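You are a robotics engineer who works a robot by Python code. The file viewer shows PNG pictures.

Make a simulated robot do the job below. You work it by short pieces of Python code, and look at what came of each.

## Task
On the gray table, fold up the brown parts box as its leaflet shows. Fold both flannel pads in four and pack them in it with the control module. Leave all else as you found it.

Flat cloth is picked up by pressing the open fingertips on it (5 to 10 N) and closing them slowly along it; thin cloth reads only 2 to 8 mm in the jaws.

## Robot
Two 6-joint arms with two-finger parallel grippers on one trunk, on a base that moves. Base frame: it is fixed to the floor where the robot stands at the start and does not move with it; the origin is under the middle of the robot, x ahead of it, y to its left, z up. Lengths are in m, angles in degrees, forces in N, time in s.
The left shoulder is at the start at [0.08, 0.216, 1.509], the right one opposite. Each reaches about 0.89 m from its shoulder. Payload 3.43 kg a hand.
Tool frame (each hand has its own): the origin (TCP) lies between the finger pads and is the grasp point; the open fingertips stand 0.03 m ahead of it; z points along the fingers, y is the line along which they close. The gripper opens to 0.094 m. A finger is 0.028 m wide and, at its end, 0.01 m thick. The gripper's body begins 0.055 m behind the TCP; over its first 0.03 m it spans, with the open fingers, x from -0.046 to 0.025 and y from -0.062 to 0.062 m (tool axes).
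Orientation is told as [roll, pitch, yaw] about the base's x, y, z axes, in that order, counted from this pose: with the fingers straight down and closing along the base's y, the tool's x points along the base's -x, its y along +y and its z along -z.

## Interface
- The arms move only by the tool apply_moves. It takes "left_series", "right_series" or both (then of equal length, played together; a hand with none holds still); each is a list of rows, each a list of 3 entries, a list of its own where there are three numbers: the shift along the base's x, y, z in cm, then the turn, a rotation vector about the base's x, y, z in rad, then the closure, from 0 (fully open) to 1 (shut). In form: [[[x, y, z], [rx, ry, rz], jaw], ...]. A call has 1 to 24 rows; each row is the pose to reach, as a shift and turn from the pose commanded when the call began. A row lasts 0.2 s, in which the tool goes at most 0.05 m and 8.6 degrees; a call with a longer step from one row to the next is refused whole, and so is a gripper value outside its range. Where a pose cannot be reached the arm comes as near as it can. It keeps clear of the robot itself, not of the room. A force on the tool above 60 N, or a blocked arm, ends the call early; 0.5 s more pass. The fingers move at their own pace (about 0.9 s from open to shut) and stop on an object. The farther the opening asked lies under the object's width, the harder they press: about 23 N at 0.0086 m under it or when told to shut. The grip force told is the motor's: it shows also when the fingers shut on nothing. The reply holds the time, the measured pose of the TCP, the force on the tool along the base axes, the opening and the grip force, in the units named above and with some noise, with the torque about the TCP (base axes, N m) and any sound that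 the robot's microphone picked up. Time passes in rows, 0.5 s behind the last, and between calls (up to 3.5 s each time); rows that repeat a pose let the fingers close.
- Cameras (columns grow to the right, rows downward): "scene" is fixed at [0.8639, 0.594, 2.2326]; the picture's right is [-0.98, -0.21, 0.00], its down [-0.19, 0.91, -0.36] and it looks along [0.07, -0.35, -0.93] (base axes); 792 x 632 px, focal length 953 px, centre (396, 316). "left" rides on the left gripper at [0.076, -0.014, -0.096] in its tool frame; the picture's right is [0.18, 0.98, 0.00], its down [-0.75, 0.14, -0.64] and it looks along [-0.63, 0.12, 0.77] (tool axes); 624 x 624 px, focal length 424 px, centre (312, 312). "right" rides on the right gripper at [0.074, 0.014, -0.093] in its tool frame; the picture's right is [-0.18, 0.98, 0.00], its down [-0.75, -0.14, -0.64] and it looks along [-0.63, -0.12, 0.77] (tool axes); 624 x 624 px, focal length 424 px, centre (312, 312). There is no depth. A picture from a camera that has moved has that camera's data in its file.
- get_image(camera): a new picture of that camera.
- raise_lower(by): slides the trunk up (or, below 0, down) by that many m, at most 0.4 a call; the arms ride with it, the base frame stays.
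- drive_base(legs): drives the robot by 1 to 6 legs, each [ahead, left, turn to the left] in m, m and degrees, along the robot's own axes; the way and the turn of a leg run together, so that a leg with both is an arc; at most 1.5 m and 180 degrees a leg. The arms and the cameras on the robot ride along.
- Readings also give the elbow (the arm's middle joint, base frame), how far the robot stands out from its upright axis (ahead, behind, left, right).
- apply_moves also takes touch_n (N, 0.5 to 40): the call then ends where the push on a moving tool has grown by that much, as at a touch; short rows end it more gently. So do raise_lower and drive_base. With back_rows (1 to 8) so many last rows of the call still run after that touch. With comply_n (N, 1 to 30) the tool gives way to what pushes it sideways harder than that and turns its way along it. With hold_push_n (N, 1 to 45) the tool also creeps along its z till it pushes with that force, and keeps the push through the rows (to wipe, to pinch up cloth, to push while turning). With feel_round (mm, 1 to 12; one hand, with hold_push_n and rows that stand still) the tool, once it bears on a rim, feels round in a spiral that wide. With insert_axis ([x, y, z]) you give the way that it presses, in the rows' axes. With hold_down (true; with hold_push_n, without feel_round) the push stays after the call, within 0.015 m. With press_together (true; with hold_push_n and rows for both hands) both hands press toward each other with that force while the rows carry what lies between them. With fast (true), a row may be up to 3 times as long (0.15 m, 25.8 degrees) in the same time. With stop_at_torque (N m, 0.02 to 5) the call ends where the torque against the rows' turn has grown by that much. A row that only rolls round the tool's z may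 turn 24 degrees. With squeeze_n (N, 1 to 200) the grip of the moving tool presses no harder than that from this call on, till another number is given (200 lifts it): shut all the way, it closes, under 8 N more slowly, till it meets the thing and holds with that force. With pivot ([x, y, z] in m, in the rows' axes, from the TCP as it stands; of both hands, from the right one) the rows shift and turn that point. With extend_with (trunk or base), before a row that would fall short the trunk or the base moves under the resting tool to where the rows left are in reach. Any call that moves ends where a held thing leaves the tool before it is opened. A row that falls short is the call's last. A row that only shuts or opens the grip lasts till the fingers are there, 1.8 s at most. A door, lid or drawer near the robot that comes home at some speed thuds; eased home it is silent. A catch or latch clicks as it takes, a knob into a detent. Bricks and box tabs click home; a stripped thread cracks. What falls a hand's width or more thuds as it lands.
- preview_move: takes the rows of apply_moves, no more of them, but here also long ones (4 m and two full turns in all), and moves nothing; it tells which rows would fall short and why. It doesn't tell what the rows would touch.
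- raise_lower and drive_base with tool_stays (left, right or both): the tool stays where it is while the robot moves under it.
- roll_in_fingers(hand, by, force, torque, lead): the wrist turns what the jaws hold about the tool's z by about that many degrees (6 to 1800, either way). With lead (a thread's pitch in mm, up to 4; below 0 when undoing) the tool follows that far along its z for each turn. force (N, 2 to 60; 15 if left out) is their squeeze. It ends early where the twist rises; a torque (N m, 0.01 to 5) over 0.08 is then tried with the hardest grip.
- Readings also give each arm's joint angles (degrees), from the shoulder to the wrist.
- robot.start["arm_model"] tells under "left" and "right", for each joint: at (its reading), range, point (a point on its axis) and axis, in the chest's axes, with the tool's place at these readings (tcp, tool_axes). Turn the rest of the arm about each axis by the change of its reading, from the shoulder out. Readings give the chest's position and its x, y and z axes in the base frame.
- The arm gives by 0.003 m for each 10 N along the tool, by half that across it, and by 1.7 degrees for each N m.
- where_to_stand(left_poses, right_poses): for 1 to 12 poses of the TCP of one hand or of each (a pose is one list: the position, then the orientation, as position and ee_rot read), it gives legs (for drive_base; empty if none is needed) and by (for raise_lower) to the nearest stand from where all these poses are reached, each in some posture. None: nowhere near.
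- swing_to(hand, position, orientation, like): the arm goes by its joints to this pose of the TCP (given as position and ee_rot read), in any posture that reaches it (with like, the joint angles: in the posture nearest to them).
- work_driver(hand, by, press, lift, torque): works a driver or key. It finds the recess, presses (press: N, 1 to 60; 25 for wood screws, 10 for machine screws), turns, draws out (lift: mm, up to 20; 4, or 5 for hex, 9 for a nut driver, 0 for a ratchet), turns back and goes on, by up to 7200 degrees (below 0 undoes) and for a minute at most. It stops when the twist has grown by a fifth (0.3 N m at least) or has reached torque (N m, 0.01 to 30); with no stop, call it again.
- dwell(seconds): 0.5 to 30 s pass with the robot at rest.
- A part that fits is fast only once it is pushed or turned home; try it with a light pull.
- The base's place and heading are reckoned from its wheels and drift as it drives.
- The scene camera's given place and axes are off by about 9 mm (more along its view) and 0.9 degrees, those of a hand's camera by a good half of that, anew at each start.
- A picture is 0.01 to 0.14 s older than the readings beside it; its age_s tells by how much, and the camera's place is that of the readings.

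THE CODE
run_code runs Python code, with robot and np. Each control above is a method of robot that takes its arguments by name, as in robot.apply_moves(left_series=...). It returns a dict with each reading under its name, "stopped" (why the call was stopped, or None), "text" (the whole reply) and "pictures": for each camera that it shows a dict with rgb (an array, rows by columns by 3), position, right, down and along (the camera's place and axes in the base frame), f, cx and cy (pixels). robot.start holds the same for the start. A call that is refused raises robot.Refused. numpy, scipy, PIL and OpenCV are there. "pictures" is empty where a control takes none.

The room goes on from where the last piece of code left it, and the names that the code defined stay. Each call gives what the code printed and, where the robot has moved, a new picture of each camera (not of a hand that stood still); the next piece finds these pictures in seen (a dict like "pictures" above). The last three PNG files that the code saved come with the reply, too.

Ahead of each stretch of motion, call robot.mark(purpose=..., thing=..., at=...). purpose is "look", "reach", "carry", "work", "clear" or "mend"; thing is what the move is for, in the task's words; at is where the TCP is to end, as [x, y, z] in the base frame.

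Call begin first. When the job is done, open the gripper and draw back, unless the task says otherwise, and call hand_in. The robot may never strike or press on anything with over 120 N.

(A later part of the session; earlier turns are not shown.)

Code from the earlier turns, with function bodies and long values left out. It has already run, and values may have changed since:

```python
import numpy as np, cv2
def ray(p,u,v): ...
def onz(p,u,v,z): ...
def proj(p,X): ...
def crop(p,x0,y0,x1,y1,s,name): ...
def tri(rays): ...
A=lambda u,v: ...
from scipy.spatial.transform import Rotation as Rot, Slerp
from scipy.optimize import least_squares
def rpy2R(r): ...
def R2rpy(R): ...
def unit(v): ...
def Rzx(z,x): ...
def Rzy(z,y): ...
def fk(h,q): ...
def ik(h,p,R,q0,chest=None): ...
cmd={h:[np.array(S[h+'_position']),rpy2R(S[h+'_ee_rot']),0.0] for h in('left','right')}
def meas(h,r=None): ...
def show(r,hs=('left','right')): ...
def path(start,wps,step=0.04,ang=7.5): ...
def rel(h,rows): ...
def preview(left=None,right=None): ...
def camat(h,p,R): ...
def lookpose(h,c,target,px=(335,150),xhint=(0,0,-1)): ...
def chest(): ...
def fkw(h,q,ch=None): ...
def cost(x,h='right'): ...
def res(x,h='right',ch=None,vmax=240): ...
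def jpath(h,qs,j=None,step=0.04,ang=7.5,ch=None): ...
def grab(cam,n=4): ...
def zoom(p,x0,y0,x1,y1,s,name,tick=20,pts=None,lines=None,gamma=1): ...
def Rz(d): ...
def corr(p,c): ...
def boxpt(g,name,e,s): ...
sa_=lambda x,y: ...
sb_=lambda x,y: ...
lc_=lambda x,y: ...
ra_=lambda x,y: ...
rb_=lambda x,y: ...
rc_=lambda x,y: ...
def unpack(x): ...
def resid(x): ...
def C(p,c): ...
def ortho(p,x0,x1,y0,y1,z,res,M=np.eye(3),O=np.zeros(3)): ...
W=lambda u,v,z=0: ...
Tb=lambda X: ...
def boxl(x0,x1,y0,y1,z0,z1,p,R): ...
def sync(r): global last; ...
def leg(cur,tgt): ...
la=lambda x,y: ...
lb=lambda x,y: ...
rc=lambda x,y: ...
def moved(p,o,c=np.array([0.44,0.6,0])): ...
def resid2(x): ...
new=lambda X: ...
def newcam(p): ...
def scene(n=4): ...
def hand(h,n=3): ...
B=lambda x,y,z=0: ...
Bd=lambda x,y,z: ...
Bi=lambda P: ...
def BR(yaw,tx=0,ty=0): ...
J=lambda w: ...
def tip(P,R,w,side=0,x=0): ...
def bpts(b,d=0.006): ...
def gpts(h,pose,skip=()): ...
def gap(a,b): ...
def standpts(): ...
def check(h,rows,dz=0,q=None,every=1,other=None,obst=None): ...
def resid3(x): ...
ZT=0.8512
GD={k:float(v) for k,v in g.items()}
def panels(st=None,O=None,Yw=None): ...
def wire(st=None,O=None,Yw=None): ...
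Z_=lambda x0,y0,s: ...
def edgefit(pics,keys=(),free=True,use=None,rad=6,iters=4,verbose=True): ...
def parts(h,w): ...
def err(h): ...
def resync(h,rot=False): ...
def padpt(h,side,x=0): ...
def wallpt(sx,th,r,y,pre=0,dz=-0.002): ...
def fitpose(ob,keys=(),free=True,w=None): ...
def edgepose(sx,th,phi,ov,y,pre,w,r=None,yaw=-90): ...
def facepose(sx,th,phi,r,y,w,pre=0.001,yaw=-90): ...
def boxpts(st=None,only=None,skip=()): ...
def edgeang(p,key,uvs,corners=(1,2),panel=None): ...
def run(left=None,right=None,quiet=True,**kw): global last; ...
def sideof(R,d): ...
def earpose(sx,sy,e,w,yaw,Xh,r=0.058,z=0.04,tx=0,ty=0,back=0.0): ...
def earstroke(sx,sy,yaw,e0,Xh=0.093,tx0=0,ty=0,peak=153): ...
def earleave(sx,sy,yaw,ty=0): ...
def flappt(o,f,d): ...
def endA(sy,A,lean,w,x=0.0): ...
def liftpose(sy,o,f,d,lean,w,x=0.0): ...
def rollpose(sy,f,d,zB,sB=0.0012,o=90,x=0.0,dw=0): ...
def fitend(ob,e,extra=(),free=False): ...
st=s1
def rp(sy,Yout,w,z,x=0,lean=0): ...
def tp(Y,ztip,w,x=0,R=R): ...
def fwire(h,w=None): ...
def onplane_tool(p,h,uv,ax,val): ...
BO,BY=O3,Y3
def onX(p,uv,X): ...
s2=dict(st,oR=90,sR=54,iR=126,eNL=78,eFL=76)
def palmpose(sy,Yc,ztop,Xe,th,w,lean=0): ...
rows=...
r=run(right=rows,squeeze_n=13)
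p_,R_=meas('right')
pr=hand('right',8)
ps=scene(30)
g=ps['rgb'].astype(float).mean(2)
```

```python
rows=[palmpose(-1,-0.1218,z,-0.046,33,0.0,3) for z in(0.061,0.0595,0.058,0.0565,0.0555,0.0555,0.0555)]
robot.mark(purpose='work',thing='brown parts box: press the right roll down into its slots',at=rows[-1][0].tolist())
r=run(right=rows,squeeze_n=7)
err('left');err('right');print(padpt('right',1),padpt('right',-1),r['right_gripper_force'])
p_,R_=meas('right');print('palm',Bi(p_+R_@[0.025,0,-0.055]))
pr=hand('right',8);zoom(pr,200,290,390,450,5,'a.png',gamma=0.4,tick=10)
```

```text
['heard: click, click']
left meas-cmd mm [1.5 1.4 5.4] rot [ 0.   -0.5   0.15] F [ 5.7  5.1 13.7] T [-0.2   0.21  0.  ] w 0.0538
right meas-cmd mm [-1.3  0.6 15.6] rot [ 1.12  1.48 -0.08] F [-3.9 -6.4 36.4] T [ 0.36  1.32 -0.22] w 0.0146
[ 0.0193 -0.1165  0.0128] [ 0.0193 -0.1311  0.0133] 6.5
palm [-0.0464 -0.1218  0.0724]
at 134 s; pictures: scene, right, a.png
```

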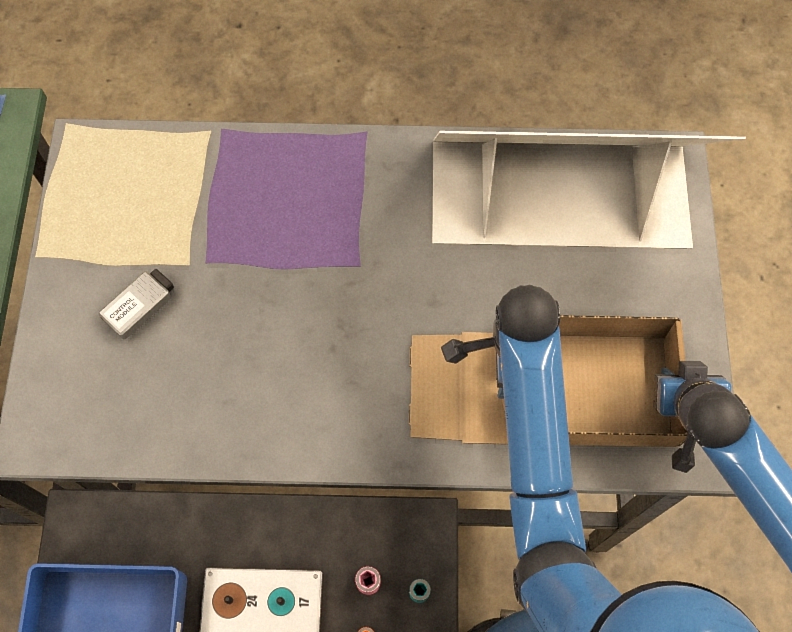

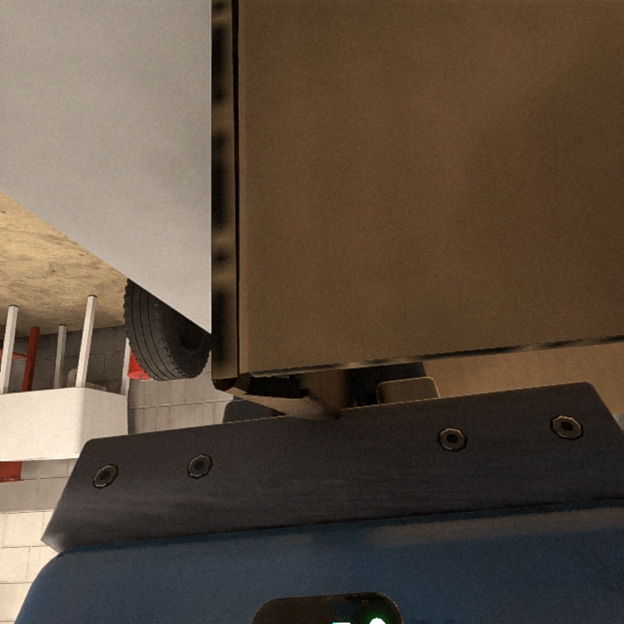

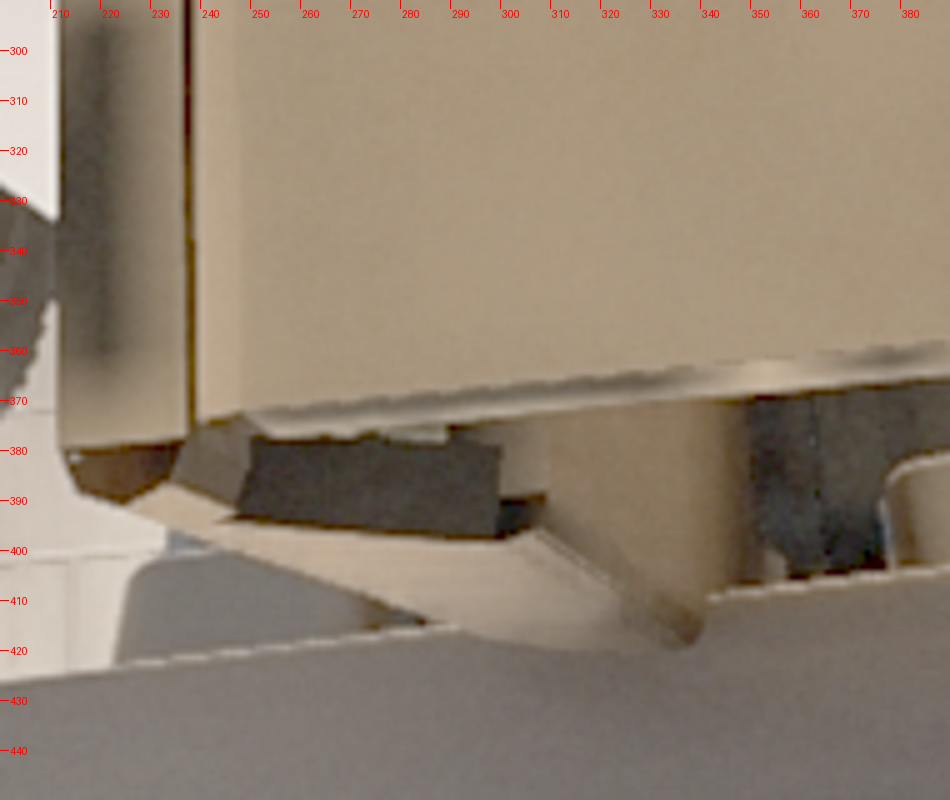

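```python
st.update(oR=90,sR=80,iR=100,eNL=78,eFL=76,wN=89,wF=88)
TH=33;XT=0.0105
def RL(lean,th=TH,sy=1): return Rot.from_rotvec(Bd(1,0,0)*np.radians(-sy*lean)).as_matrix()@BR(0,-th,0)
def endA2(A,lean,w,x=XT,th=TH,sy=1):
    R=RL(lean,th,sy);return tip(B(x,sy*(GD['La']+A[0]),A[1]),R,w,sideof(BR(0),(0,-sy,0)),0.0115)
def lift2(o,f,d,lean,w):
    k=np.clip((200-(o+f+lean))/40,0,1);l=np.radians(lean)
    return endA2(flappt(o,f,d)-0.008*k*np.array([-np.cos(l),np.sin(l)]),lean,w)
def roll2(f,d,zB,sB=0.0012,o=90,dw=0):
    A=flappt(o,f,d);v=A-[sB,zB];lean=np.degrees(np.arctan2(v[1],-v[0]));w=np.linalg.norm(v)
    p,R,j=endA2(A,lean,w);return (p,R,J(w-dw)),lean,w
under=endA2((0.143,0.015),50,0.0)
l=np.radians(50);pre=endA2(np.array([0.143,0.015])+0.05*np.array([np.sin(l),np.cos(l)]),50,0.0)
print('shoulder',Bi(chest()[0]+chest()[1]@[0.08,0.216,0]) if True else '')
test=[pre,under]+[lift2(10+79*t,50*t,0.055-0.005*t,50+12*t,0.085*t) for t in(.25,.5,.75,1)]+[roll2(f,0.05,0.035)[0] for f in(60,90,120,140)]
q=check('left',path(tuple(cmd['left']),[pre])[:-1]+test,other=tuple(cmd['right']),every=1)
```

```text
shoulder [-0.4249  0.0855  0.5683]
0 [-0.0014  0.1442  0.0919] q[  11.   13.   96.    4. -111.  -92.] e0.000 stand0.225 other(0.17, 'blk', 'body')
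1 [-0.001   0.1565  0.0902] q[  15.   14.   94.    8. -111.  -88.] e0.000 stand0.224 other(0.187, 'blk', 'body')
2 [-0.0007  0.1687  0.0886] q[  18.   15.   92.   12. -111.  -84.] e0.000 stand0.224 other(0.205, 'blk', 'body')
3 [-0.0003  0.1809  0.087 ] q[  21.   16.   90.   16. -111.  -80.] e0.000 stand0.225 other(0.217, 'f-', 'body')
4 [0.     0.1931 0.0853] q[  24.   17.   88.   20. -111.  -76.] e0.000 stand0.227 other(0.226, 'f-', 'body')
5 [0.0004 0.2054 0.0837] q[  28.   18.   85.   24. -110.  -72.] e0.000 stand0.229 other(0.237, 'f-', 'body')
6 [0.0007 0.2176 0.0821] q[  30.   18.   83.   28. -109.  -69.] e0.000 stand0.232 other(0.248, 'f-', 'body')
7 [0.001  0.2298 0.0804] q[  33.   19.   80.   31. -108.  -65.] e0.000 stand0.235 other(0.259, 'f-', 'body')
8 [0.0014 0.242  0.0788] q[  36.   20.   77.   35. -107.  -61.] e0.000 stand0.239 other(0.272, 'f-', 'body')
9 [0.0017 0.2542 0.0771] q[  39.   21.   75.   38. -106.  -57.] e0.000 stand0.243 other(0.286, 'f-', 'body')
10 [0.0021 0.2665 0.0755] q[  41.   21.   72.   42. -104.  -54.] e0.000 stand0.248 other(0.3, 'f-', 'body')
11 [0.0024 0.2787 0.0739] q[  43.   22.   69.   45. -103.  -50.] e0.000 stand0.253 other(0.315, 'f-', 'body')
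12 [0.0028 0.2909 0.0722] q[  46.   22.   67.   48. -101.  -46.] e0.000 stand0.258 other(0.328, 'f-', 'body')
13 [0.0031 0.3031 0.0706] q[ 48.  23.  64.  51. -99. -43.] e0.000 stand0.262 other(0.34, 'f-', 'body')
14 [0.0035 0.3154 0.069 ] q[ 49.  23.  62.  54. -97. -39.] e0.000 stand0.267 other(0.353, 'f-', 'body')
15 [0.0038 0.3276 0.0673] q[ 51.  23.  60.  56. -94. -35.] e0.000 stand0.273 other(0.366, 'f-', 'body')
16 [0.0038 0.2893 0.0352] q[ 48.  19.  60.  57. -90. -37.] e0.000 stand0.247 other(0.331, 'f-', 'body')
17 [0.0038 0.2679 0.0806] q[ 47.  16.  73.  59. -95. -27.] e0.000 stand0.248 other(0.298, 'f-', 'body')
18 [0.0038 0.2304 0.1062] q[ 44.  11.  82.  62. -95. -19.] e0.000 stand0.242 other(0.255, 'f-', 'body')
19 [0.0038 0.1816 0.1086] q[ 39.   7.  87.  64. -92. -15.] e0.000 stand0.23 other(0.202, 'f-', 'body')
20 [0.0038 0.1316 0.0913] q[ 34.   3.  87.  67. -86. -14.] e0.000 stand0.222 other(0.149, 'f-', 'body')
21 [0.0038 0.126  0.0879] q[ 32.   2.  91.  62. -84. -14.] e0.000 stand0.222 other(0.14, 'f-', 'body')
22 [0.0038 0.1153 0.082 ] q[ 25.  -2. 100.  46. -79. -13.] e0.000 stand0.223 other(0.128, 'f-', 'body')
23 [0.0038 0.1089 0.0738] q[ 16.  -5. 106.  26. -74. -10.] e0.000 stand0.224 other(0.133, 'F-', 'body')
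24 [0.0038 0.1064 0.0683] q[  8.  -6. 108.   9. -71.  -6.] e0.000 stand0.225 other(0.125, 'body', 'body')
at 134 s; pictures: none, as the robot has not moved
```

```python
def about(pose,P,rv):
    Q=Rot.from_rotvec(rv).as_matrix();return (P+Q@(pose[0]-P),Q@pose[1],pose[2])
PV=B(0,-0.1255,0)
def tilt(a,z=0.070,lean=1.0): return about(palmpose(-1,-0.1220,z,-0.046,33,0.0,lean),PV,Bd(1,0,0)*np.radians(a))
s0=tuple(cmd['left'])
mid=(B(0.002,0.30,0.105),Rot.from_rotvec(0.8*Rot.from_matrix(pre[1]@s0[1].T).as_rotvec()).as_matrix()@s0[1],1.0)
rowsL=path(s0,[(s0[0]+[0,0,0.012],None,None),(B(0,0.15,0.118),Rot.from_rotvec(0.06*Rot.from_matrix(pre[1]@s0[1].T).as_rotvec()).as_matrix()@s0[1],J(0.05)),mid,pre],ang=8)
n=len(rowsL);print(n)
rowsR=[tilt(0,0.060,2.3),tilt(0,0.066,1.6),tilt(0),tilt(0),tilt(0)]+[tilt(a) for a in(0.6,1.8,3.2,4.6,6,7,7.3)]
bp=boxpts(st)
def tilted(a):
    Q=Rot.from_rotvec(Bd(1,0,0)*np.radians(a)).as_matrix();return ((bp[0]-PV)@Q.T+PV,bp[1])
for i,r_ in enumerate(rowsL):
    a=[0,0,0,0,0,0.6,1.8,3.2,4.6,6,7,7.3][min(i,11)];G=gpts('left',r_);print(i,gap(G,tilted(a)),round(G[0][:,2].min()-ZT,3))
G=gpts('left',under);print(gap(G,tilted(6.5)),round(G[0][:,2].min()-ZT,4),G[1][G[0][:,2].argmin()])
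```

```text
16
0 (0.007, 'f+', 'eFL') 0.075
1 (0.02, 'f+', 'eFL') 0.086
2 (0.024, 'f-', 'eNL') 0.084
3 (0.03, 'f-', 'eNL') 0.081
4 (0.039, 'f-', 'eNL') 0.079
5 (0.047, 'f-', 'eNL') 0.076
6 (0.056, 'f-', 'eNL') 0.075
7 (0.051, 'f+', 'iL') 0.073
8 (0.04, 'f+', 'iL') 0.072
9 (0.029, 'f+', 'iL') 0.072
10 (0.021, 'f+', 'iL') 0.072
11 (0.021, 'f+', 'iL') 0.072
12 (0.027, 'f+', 'iL') 0.073
13 (0.023, 'f-', 'iL') 0.061
14 (0.021, 'f-', 'iL') 0.05
15 (0.026, 'f-', 'iL') 0.039
(0.005, 'F-', 'iL') 0.0065 f+
at 134 s; pictures: none, as the robot has not moved
```

```python
robot.mark(purpose='reach',thing='brown parts box: left end flap (right hand tips the box to raise it)',at=pre[0].tolist())
r=run(left=rowsL,right=rowsR,squeeze_n=16)
err('left');err('right');print(r['right_gripper_force'])
pl=hand('left',5)
Q=Rot.from_rotvec(Bd(1,0,0)*np.radians(6.5)).as_matrix()
zoom(pl,0,0,624,624,1.5,'a.png',gamma=0.8,tick=40,lines=[(L-PV)@Q.T+PV for L in wire(st)])
```

```text
left meas-cmd mm [-0.5 -0.5 -0.6] rot [-0.15 -0.19  0.3 ] F [0.8 0.5 4.6] T [0.38 0.28 0.04] w 0.0007
right meas-cmd mm [0.3 1.1 2.3] rot [-0.08  1.28  0.  ] F [-0.   0.8  7.8] T [-0.06  0.8  -0.04] w 0.0136
13.5
at 138 s; pictures: scene, right, left, a.png
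```

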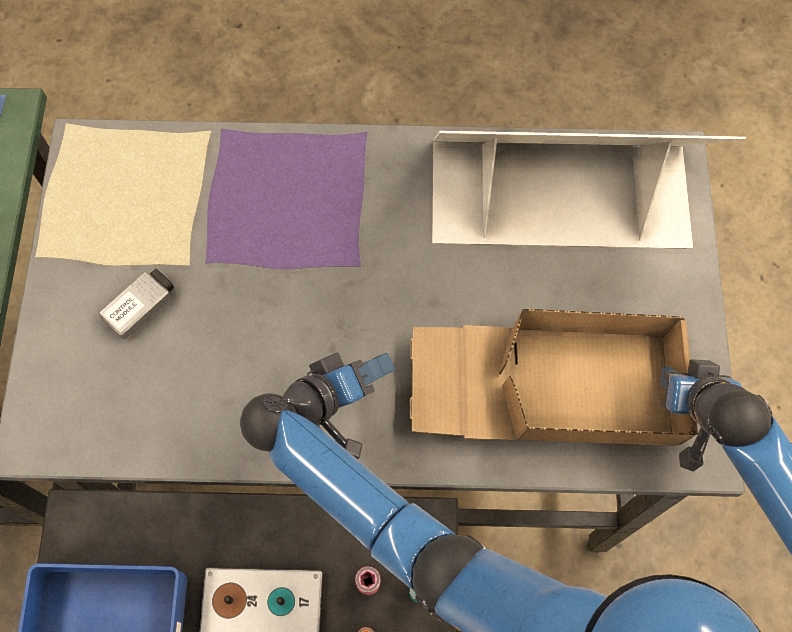

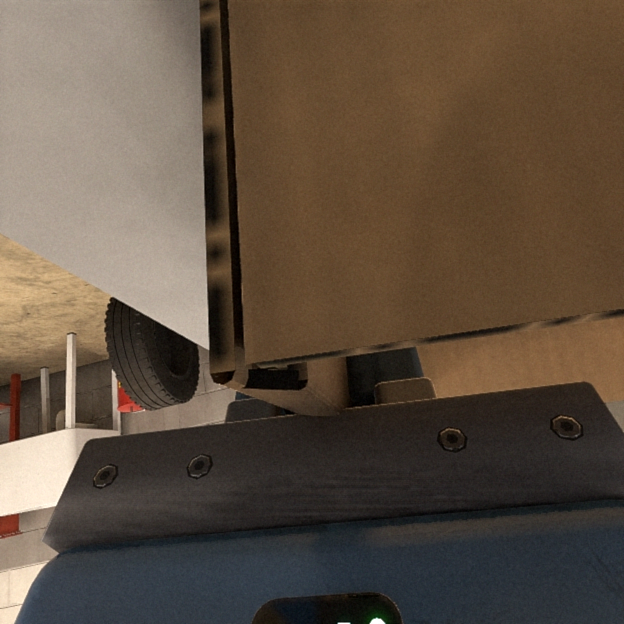

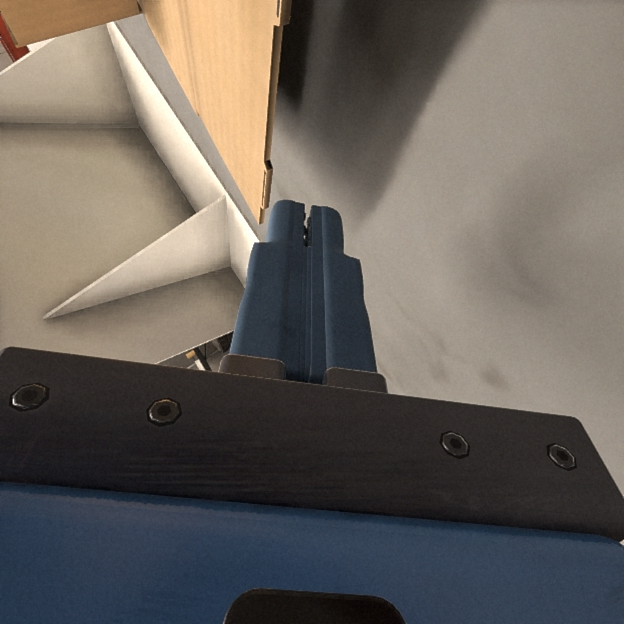

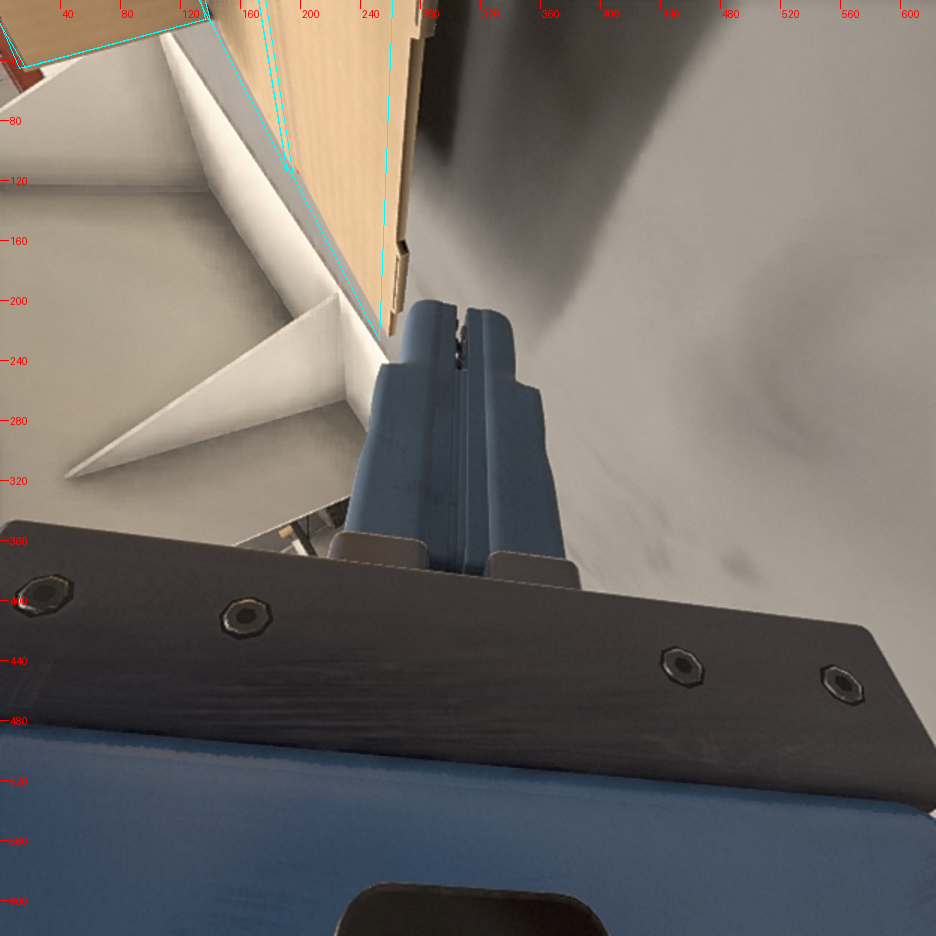

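```python
ps=scene(12)
def untilt(p,a):
    Q=Rot.from_rotvec(Bd(1,0,0)*np.radians(-a)).as_matrix()
    return dict(p,position=PV+Q@(p['position']-PV),right=Q@p['right'],down=Q@p['down'],along=Q@p['along'])
pu=untilt(ps,6.3)
zoom(pu,480,295,560,450,7,'a.png',gamma=0.7,tick=10)
zoom(pu,480,295,560,450,7,'b.png',gamma=0.7,tick=10,lines=wire(st))
zoom(pl,0,0,312,240,3.2,'c.png',gamma=0.7,tick=20)
def onY(p,uv,Y):
    o=Bi(p['position']);d=Rz(BY).T@(p['along']*p['f']+p['right']*(uv[0]-p['cx'])+p['down']*(uv[1]-p['cy']));return (o+d*(Y-o[1])/d[1]).round(4)
for uv in((275,35),(266,160),(259,222)): print(onY(pl,uv,0.271))
```

```text
[-0.0261  0.271   0.0429]
[0.0279 0.271  0.0426]
[0.0771 0.271  0.0439]
at 138 s; pictures: a.png, b.png, c.png
```

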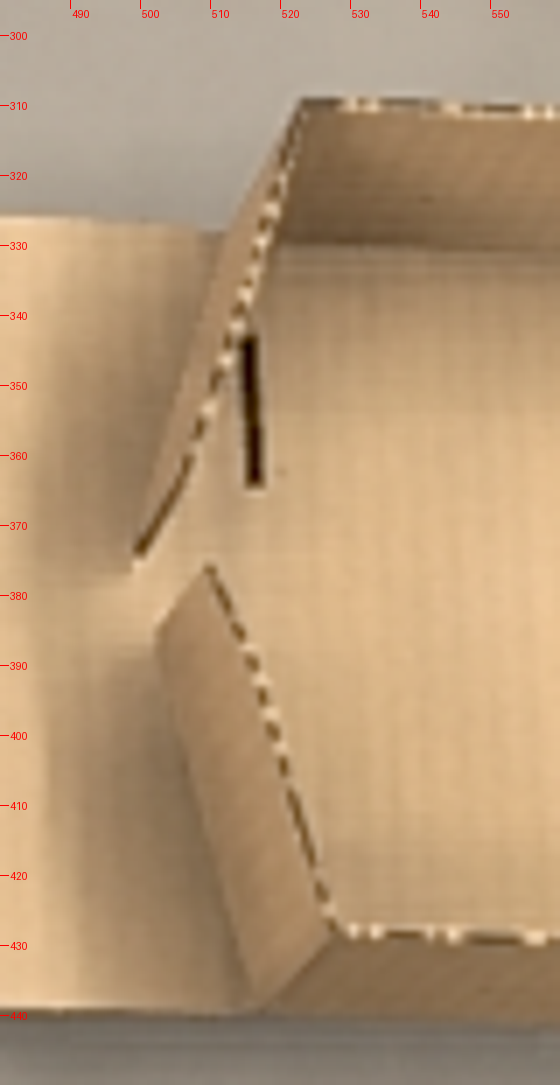

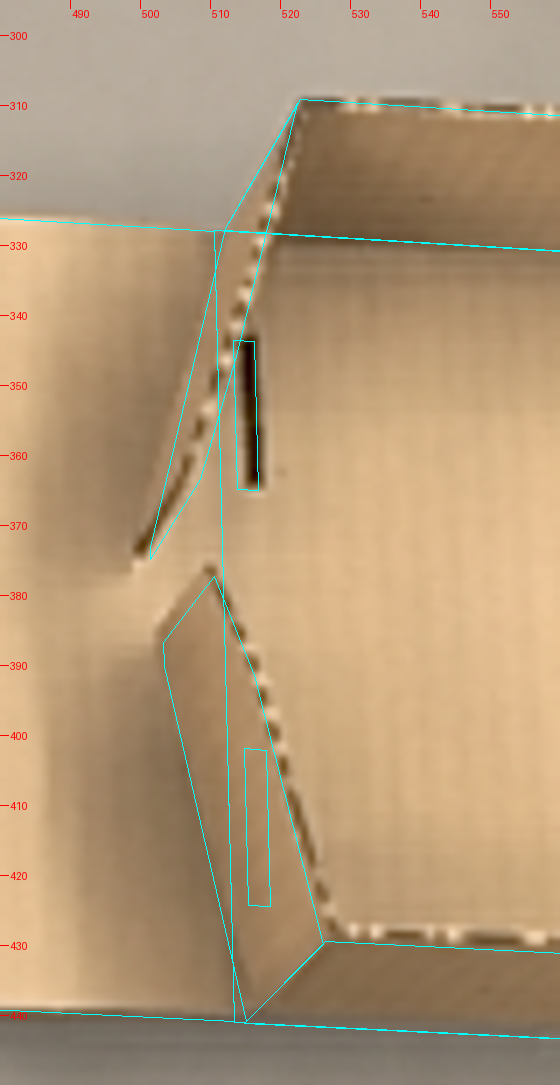

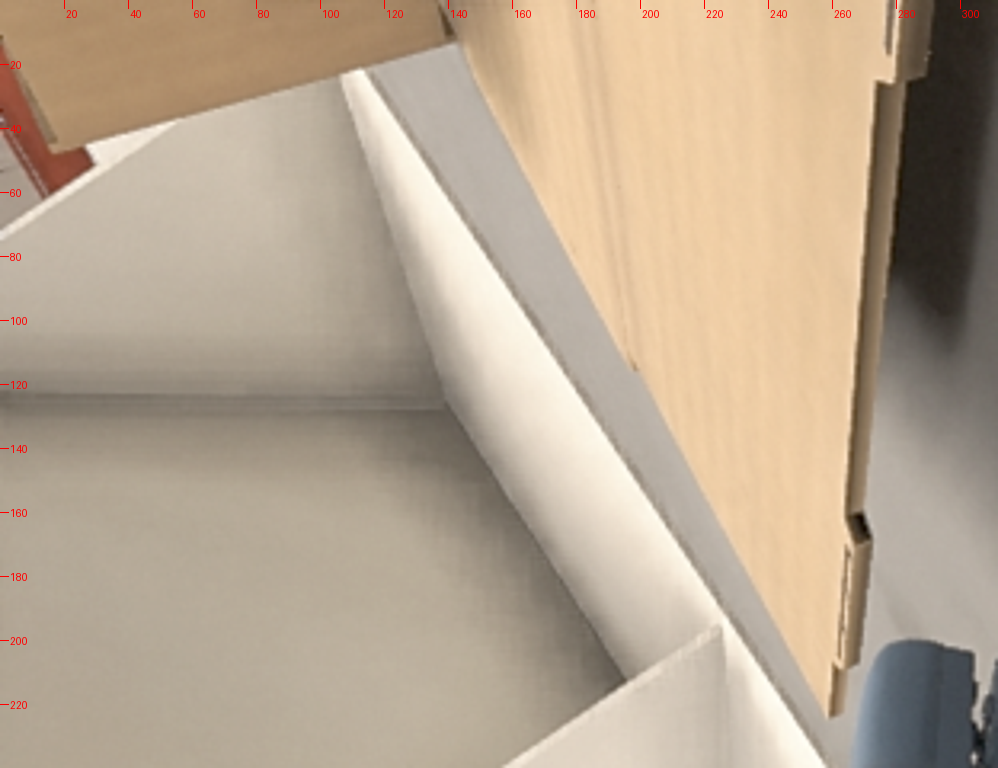

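```python
st.update(eNL=77,eFL=73)
def liftt(t): return lift2(10+79*t,50*t,0.055-0.005*t,50+12*t,0.085*t)
under=endA2((0.141,0.0145),50,0.0)
rowsL=path(tuple(cmd['left']),[under],step=0.02)+[liftt(t) for t in(0.04,0.12,0.2,0.28,0.36,0.44,0.5)]
n=len(rowsL)-7
rowsR=[tilt(7.3)]*n+[tilt(7.0),tilt(5.6),tilt(3.8),tilt(2.0),tilt(0.6,0.068),tilt(0,0.066),tilt(0,0.065)]
print(n)
robot.mark(purpose='work',thing='brown parts box: raise the left end wall',at=rowsL[-1][0].tolist())
r=run(left=rowsL,right=rowsR)
err('left');err('right');print(r['right_gripper_force'])
pl=hand('left',5);ps=scene(8)
s2=dict(st,oL=49.5,sL=12.5,iL=12.5)
zoom(pl,0,0,624,624,1.5,'a.png',gamma=0.8,tick=40,lines=wire(s2))
zoom(ps,400,280,600,470,5,'b.png',gamma=0.8,tick=20,lines=wire(s2))
```

```text
3
left meas-cmd mm [-1.3 -0.   0.1] rot [-0.01  0.03  0.24] F [1.4 1.7 1.2] T [0.06 0.46 0.  ] w 0.0421
right meas-cmd mm [1.  1.5 7.2] rot [1.25 1.3  0.28] F [ 1.9 -1.3 19.1] T [0.46 1.08 0.17] w 0.0143
12.5
at 140 s; pictures: scene, right, left, a.png, b.png
```

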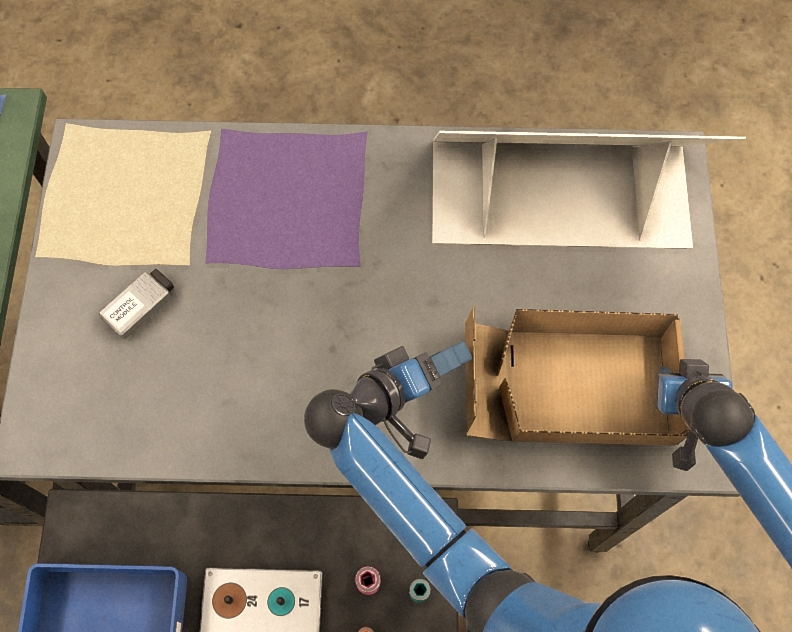

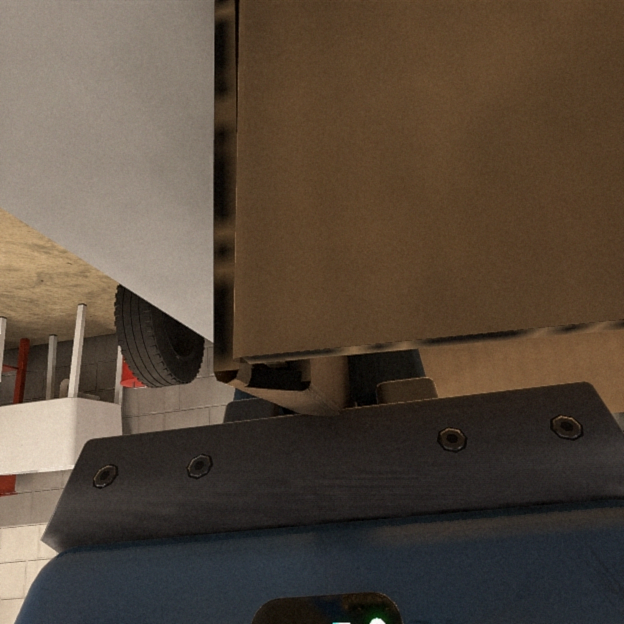

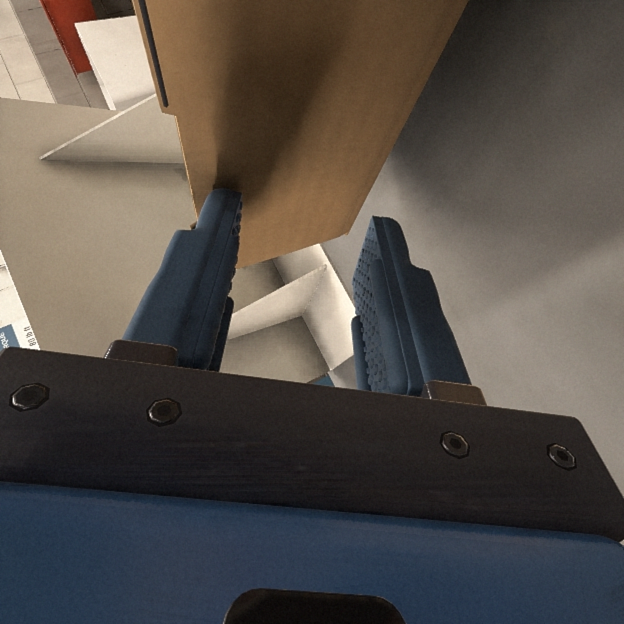

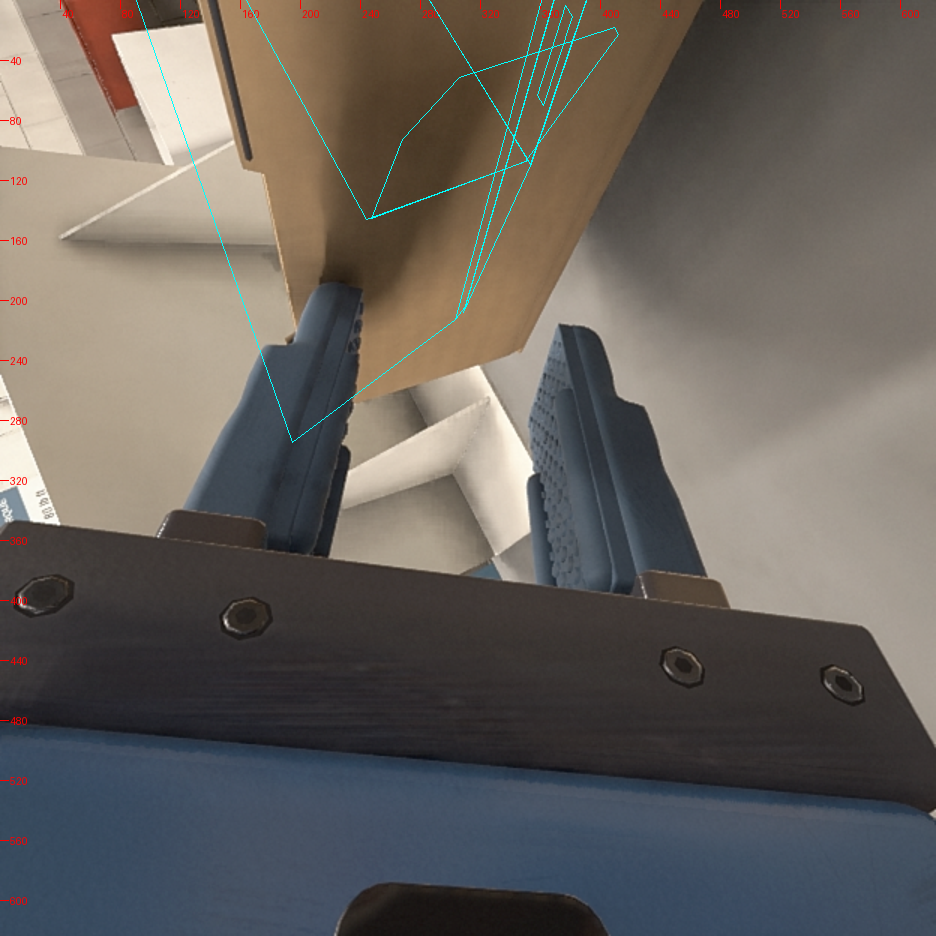

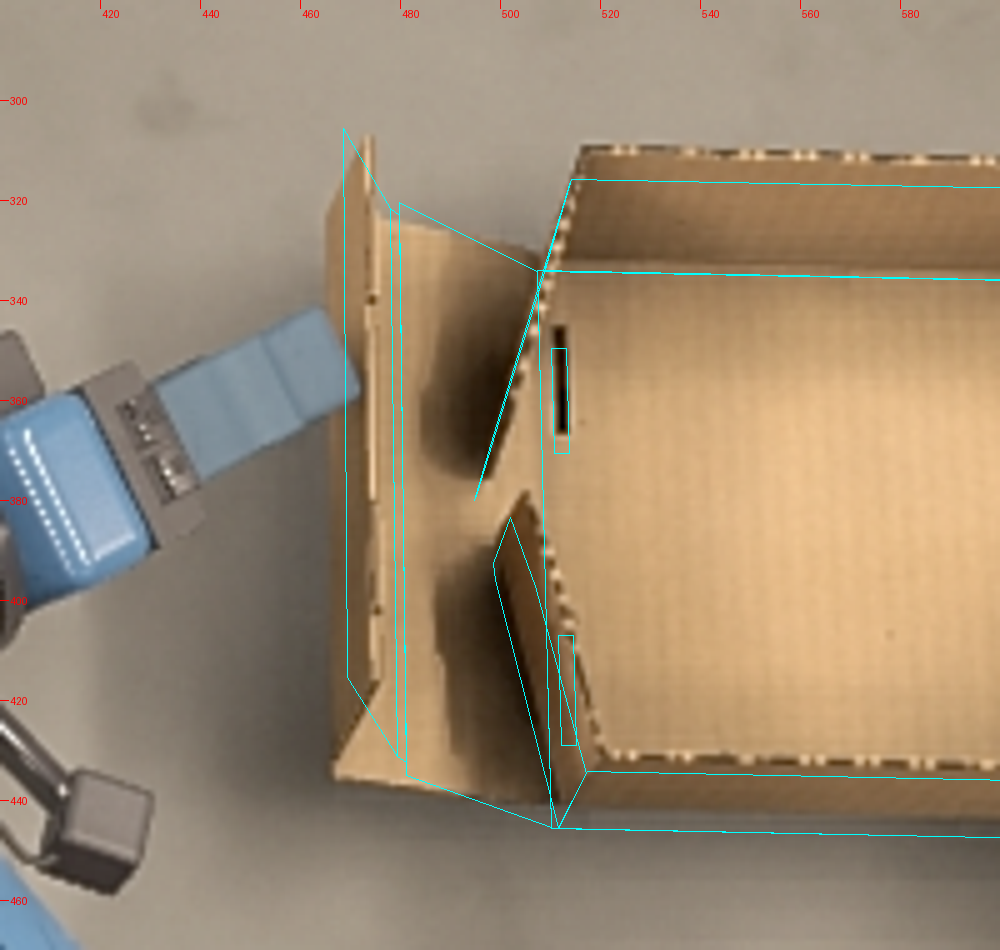

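```python
zoom(ps,455,295,545,450,7,'b.png',gamma=0.7,tick=10)
def fitall(ob,keys,prior=(2,2,1,0.3)):
    def mk(x):
        s_=dict(st);
        for k,v in zip(keys,x[4:]):
            if k=='fL': s_['sL']=s_['iL']=v/2
            else: s_[k]=v
        P=panels(s_,BO+Bd(x[0],x[1],0),BY+x[2]);Q=Rot.from_rotvec(Bd(1,0,0)*np.radians(x[3])).as_matrix()
        return s_,{k:(v-PV)@Q.T+PV for k,v in P.items()}
    def f(x):
        P=mk(x)[1];r=[]
        for p,k,i,uv in ob:
            if isinstance(i,tuple):
                n=np.cross(P[k][i[0]]-p['position'],P[k][i[1]]-p['position']);n/=np.hypot(n@p['right'],n@p['down'])
                r.append(n@(p['along']*p['f']+p['right']*(uv[0]-p['cx'])+p['down']*(uv[1]-p['cy'])))
            else: r+=list(proj(p,P[k].mean(0) if i is None else P[k][i])-uv)
        return np.r_[r,x[0]*1000/prior[0]*0.5,x[1]*1000/prior[1]*0.5,x[2]*prior[2],x[3]*prior[3]]
    x0=np.r_[0,0,0,0,[2*st['sL'] if k=='fL' else st[k] for k in keys]]
    s_=least_squares(f,x0,x_scale=[.001,.001,.3,.3]+[1]*len(keys))
    print('res',s_.fun[:-4].round(1));print('dX,dY',s_.x[:2].round(4),'yaw',s_.x[2].round(2),'tilt',s_.x[3].round(2),{k:round(float(v),1) for k,v in zip(keys,s_.x[4:])})
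    return mk(s_.x)+(s_.x,)
st.update(oL=30,sL=30,iL=30)
ob=[(ps,'slot11',None,(512,356)),(ps,'wF',2,(516.7,309.5)),(ps,'wN',2,(520.3,430.5)),(ps,'oL',1,(467,435.5)),(ps,'oL',0,(511,441)),(ps,'iL',2,(474,308)),(ps,'iL',1,(475,418)),(ps,'eFL',3,(497,375)),(ps,'eNL',3,(505.3,378.5)),
    (pl,'oL',2,(348,234)),(pl,'oL',(1,2),(466,0)),(pl,'iL',(1,2),(178,120)),(pl,'iL',(1,2),(194,220)),(pl,'iL',(2,3),(240,268)),(ps,'wF',1,(679,314.5))]
s3,P3,x3=fitall(ob,['oL','fL','wN','wF','eNL','eFL'])
zoom(ps,400,280,700,470,3.4,'a.png',gamma=0.8,tick=20,lines=[np.vstack([v,v[:1]]) for v in P3.values()])
print(padpt('left',-1,0.0115),padpt('left',1,0.0115))
```

```text
res [-0.7 -0.2 -1.   4.6  0.4 -0.2 -0.3  0.8 -0.2  0.7 -1.3 -0.1  0.5 -1.1  2.2 -6.9  0.1  0.4  0.3  1.3 -1.1 -1.9  3.9  0.6 -2.   3.7]
dX,dY [0.0041 0.0024] yaw 0.87 tilt 3.02 {'oL': 21.1, 'fL': 73.8, 'wN': 89.1, 'wF': 91.8, 'eNL': 78.6, 'eFL': 73.0}
[0.0093 0.1926 0.1062] [0.0092 0.2161 0.0713]
at 140 s; pictures: b.png, a.png
```

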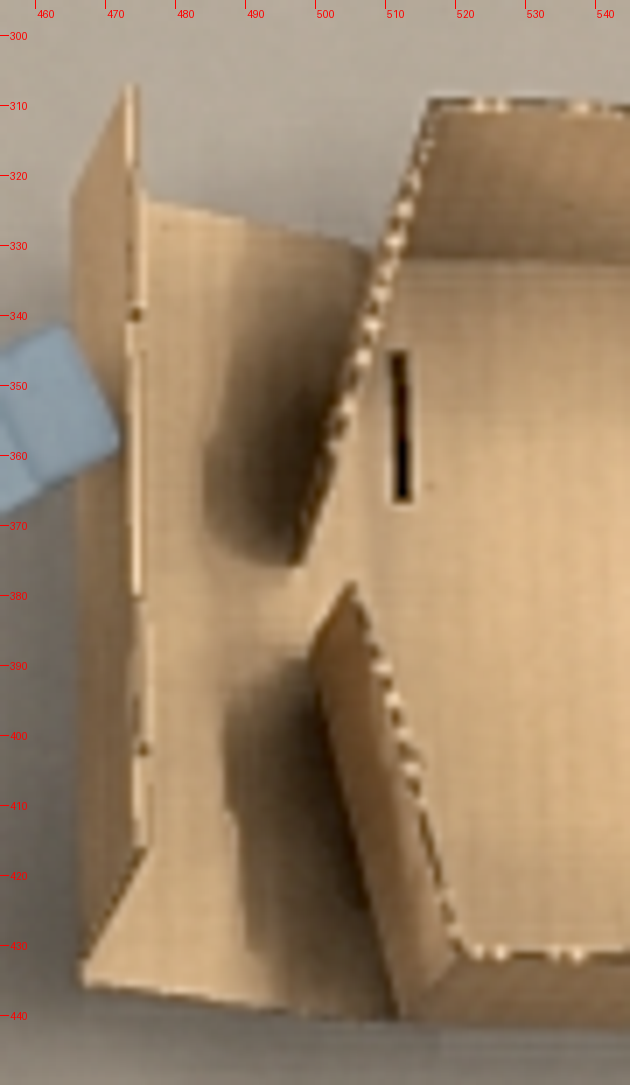

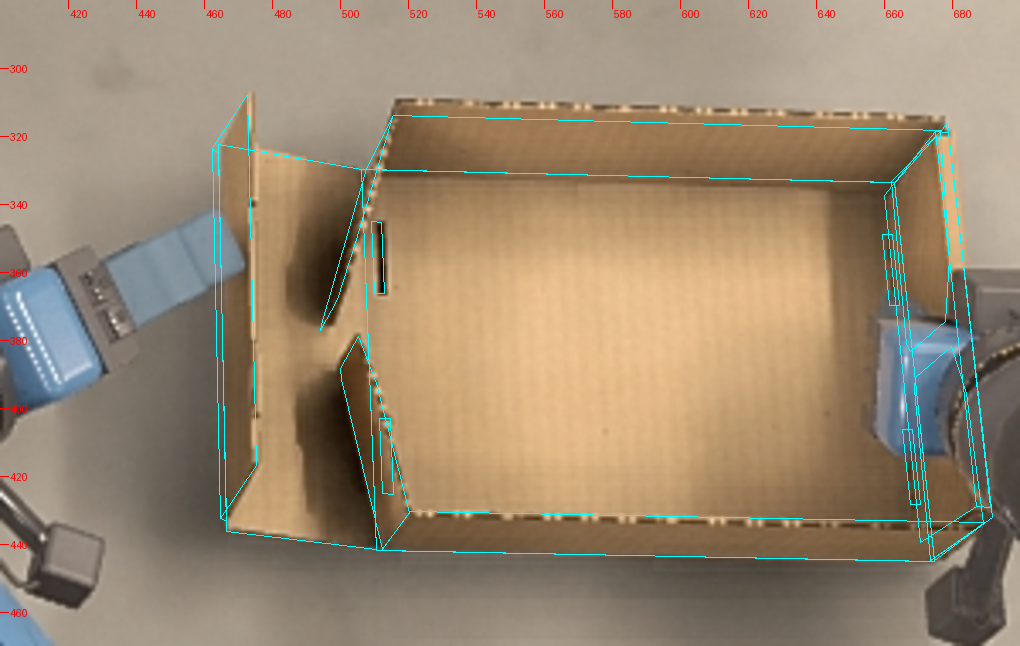

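```python
def pinchAB(A,Bp,dw=0):
    A=np.array(A);v=A-Bp;lean=np.degrees(np.arctan2(v[1],-v[0]));w=np.linalg.norm(v)
    p,R,j=endA2(A,lean,w);return (p,R,J(w-dw)),lean,w
def wallpt(o,r,n=0.0012):
    t=np.radians(o);return np.array([r*np.cos(t)+n*np.sin(t),0.0012+r*np.sin(t)-n*np.cos(t)])
seq=[((0.064,0.096),(0.091,0.052)),((0.056,0.085),(0.084,0.034)),((0.046,0.077),(0.072,0.024)),((0.039,0.073),(0.062,0.021))]
seq+=[(flappt(o,105,0.05),wallpt(o,r,-0.0005)) for o,r in((24,0.0645),(27,0.063),(30,0.0615),(33,0.060),(36,0.0585),(39,0.0575),(42,0.0565),(46,0.0555))]
rowsL=[]
for A,Bp in seq:
    P,l,w=pinchAB(A,np.array(Bp));rowsL.append(P);G=gpts('left',P);print(np.round(A,3),np.round(Bp,3),round(l),round(w,3),round(G[0][:,2].min()-ZT,3))
rowsL=path(tuple(cmd['left']),rowsL,ang=8)
print(len(rowsL))
rowsR=path(tuple(cmd['right']),[tilt(0,0.064,3.0)+(3,)])
q=check('left',rowsL,every=3)
```

```text
[0.064 0.096] [0.091 0.052] 58 0.052 0.043
[0.056 0.085] [0.084 0.034] 61 0.058 0.025
[0.046 0.077] [0.072 0.024] 64 0.059 0.014
[0.039 0.073] [0.062 0.021] 66 0.057 0.011
[0.038 0.077] [0.059 0.028] 67 0.053 0.018
[0.034 0.079] [0.056 0.03 ] 66 0.053 0.021
[0.03 0.08] [0.053 0.032] 64 0.053 0.023
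[0.026 0.082] [0.05  0.034] 63 0.054 0.025
[0.021 0.083] [0.047 0.036] 61 0.054 0.027
[0.017 0.084] [0.044 0.038] 59 0.054 0.028
[0.013 0.085] [0.042 0.039] 57 0.054 0.03
[0.007 0.086] [0.038 0.041] 55 0.054 0.033
12
0 [0.0038 0.2265 0.0904] q[ 44.  11.  78.  64. -94. -21.] e0.000 stand0.236
3 [0.0038 0.2014 0.0597] q[ 42.  11.  69.  69. -92. -25.] e0.000 stand0.224
6 [0.0038 0.1919 0.0701] q[ 41.   9.  74.  68. -91. -22.] e0.000 stand0.223
9 [0.0038 0.1799 0.0769] q[ 39.   7.  81.  65. -90. -20.] e0.000 stand0.223
11 [0.0038 0.1702 0.0818] q[ 37.   5.  87.  61. -88. -18.] e0.000 stand0.223
at 140 s; pictures: none, as the robot has not moved
```

```python
robot.mark(purpose='work',thing='brown parts box: raise the left end wall',at=rowsL[-1][0].tolist())
r=run(left=rowsL,right=rowsR,squeeze_n=200)
err('left');err('right');print(r['right_gripper_force'],r['left_gripper_force'])
pl=hand('left',5);ps=scene(8)
s2=dict(st,oL=46,sL=52,iL=52)
zoom(ps,430,280,710,470,3.6,'b.png',gamma=0.8,tick=20,lines=wire(s2))
zoom(ps,455,295,565,450,6,'a.png',gamma=0.7,tick=10)
```

```text
left meas-cmd mm [-0.5 14.7  2. ] rot [ 3.02 -0.62  1.3 ] F [ 4.2 38.9 -1.1] T [ 1.33  0.4  -0.24] w 0.0587
right meas-cmd mm [-0.1 -5.4  8.1] rot [2.15 1.1  0.17] F [ -2.6 -28.4  24.9] T [1.36 0.92 0.25] w 0.0138
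22.6 12.6
at 143 s; pictures: scene, right, left, b.png, a.png
```

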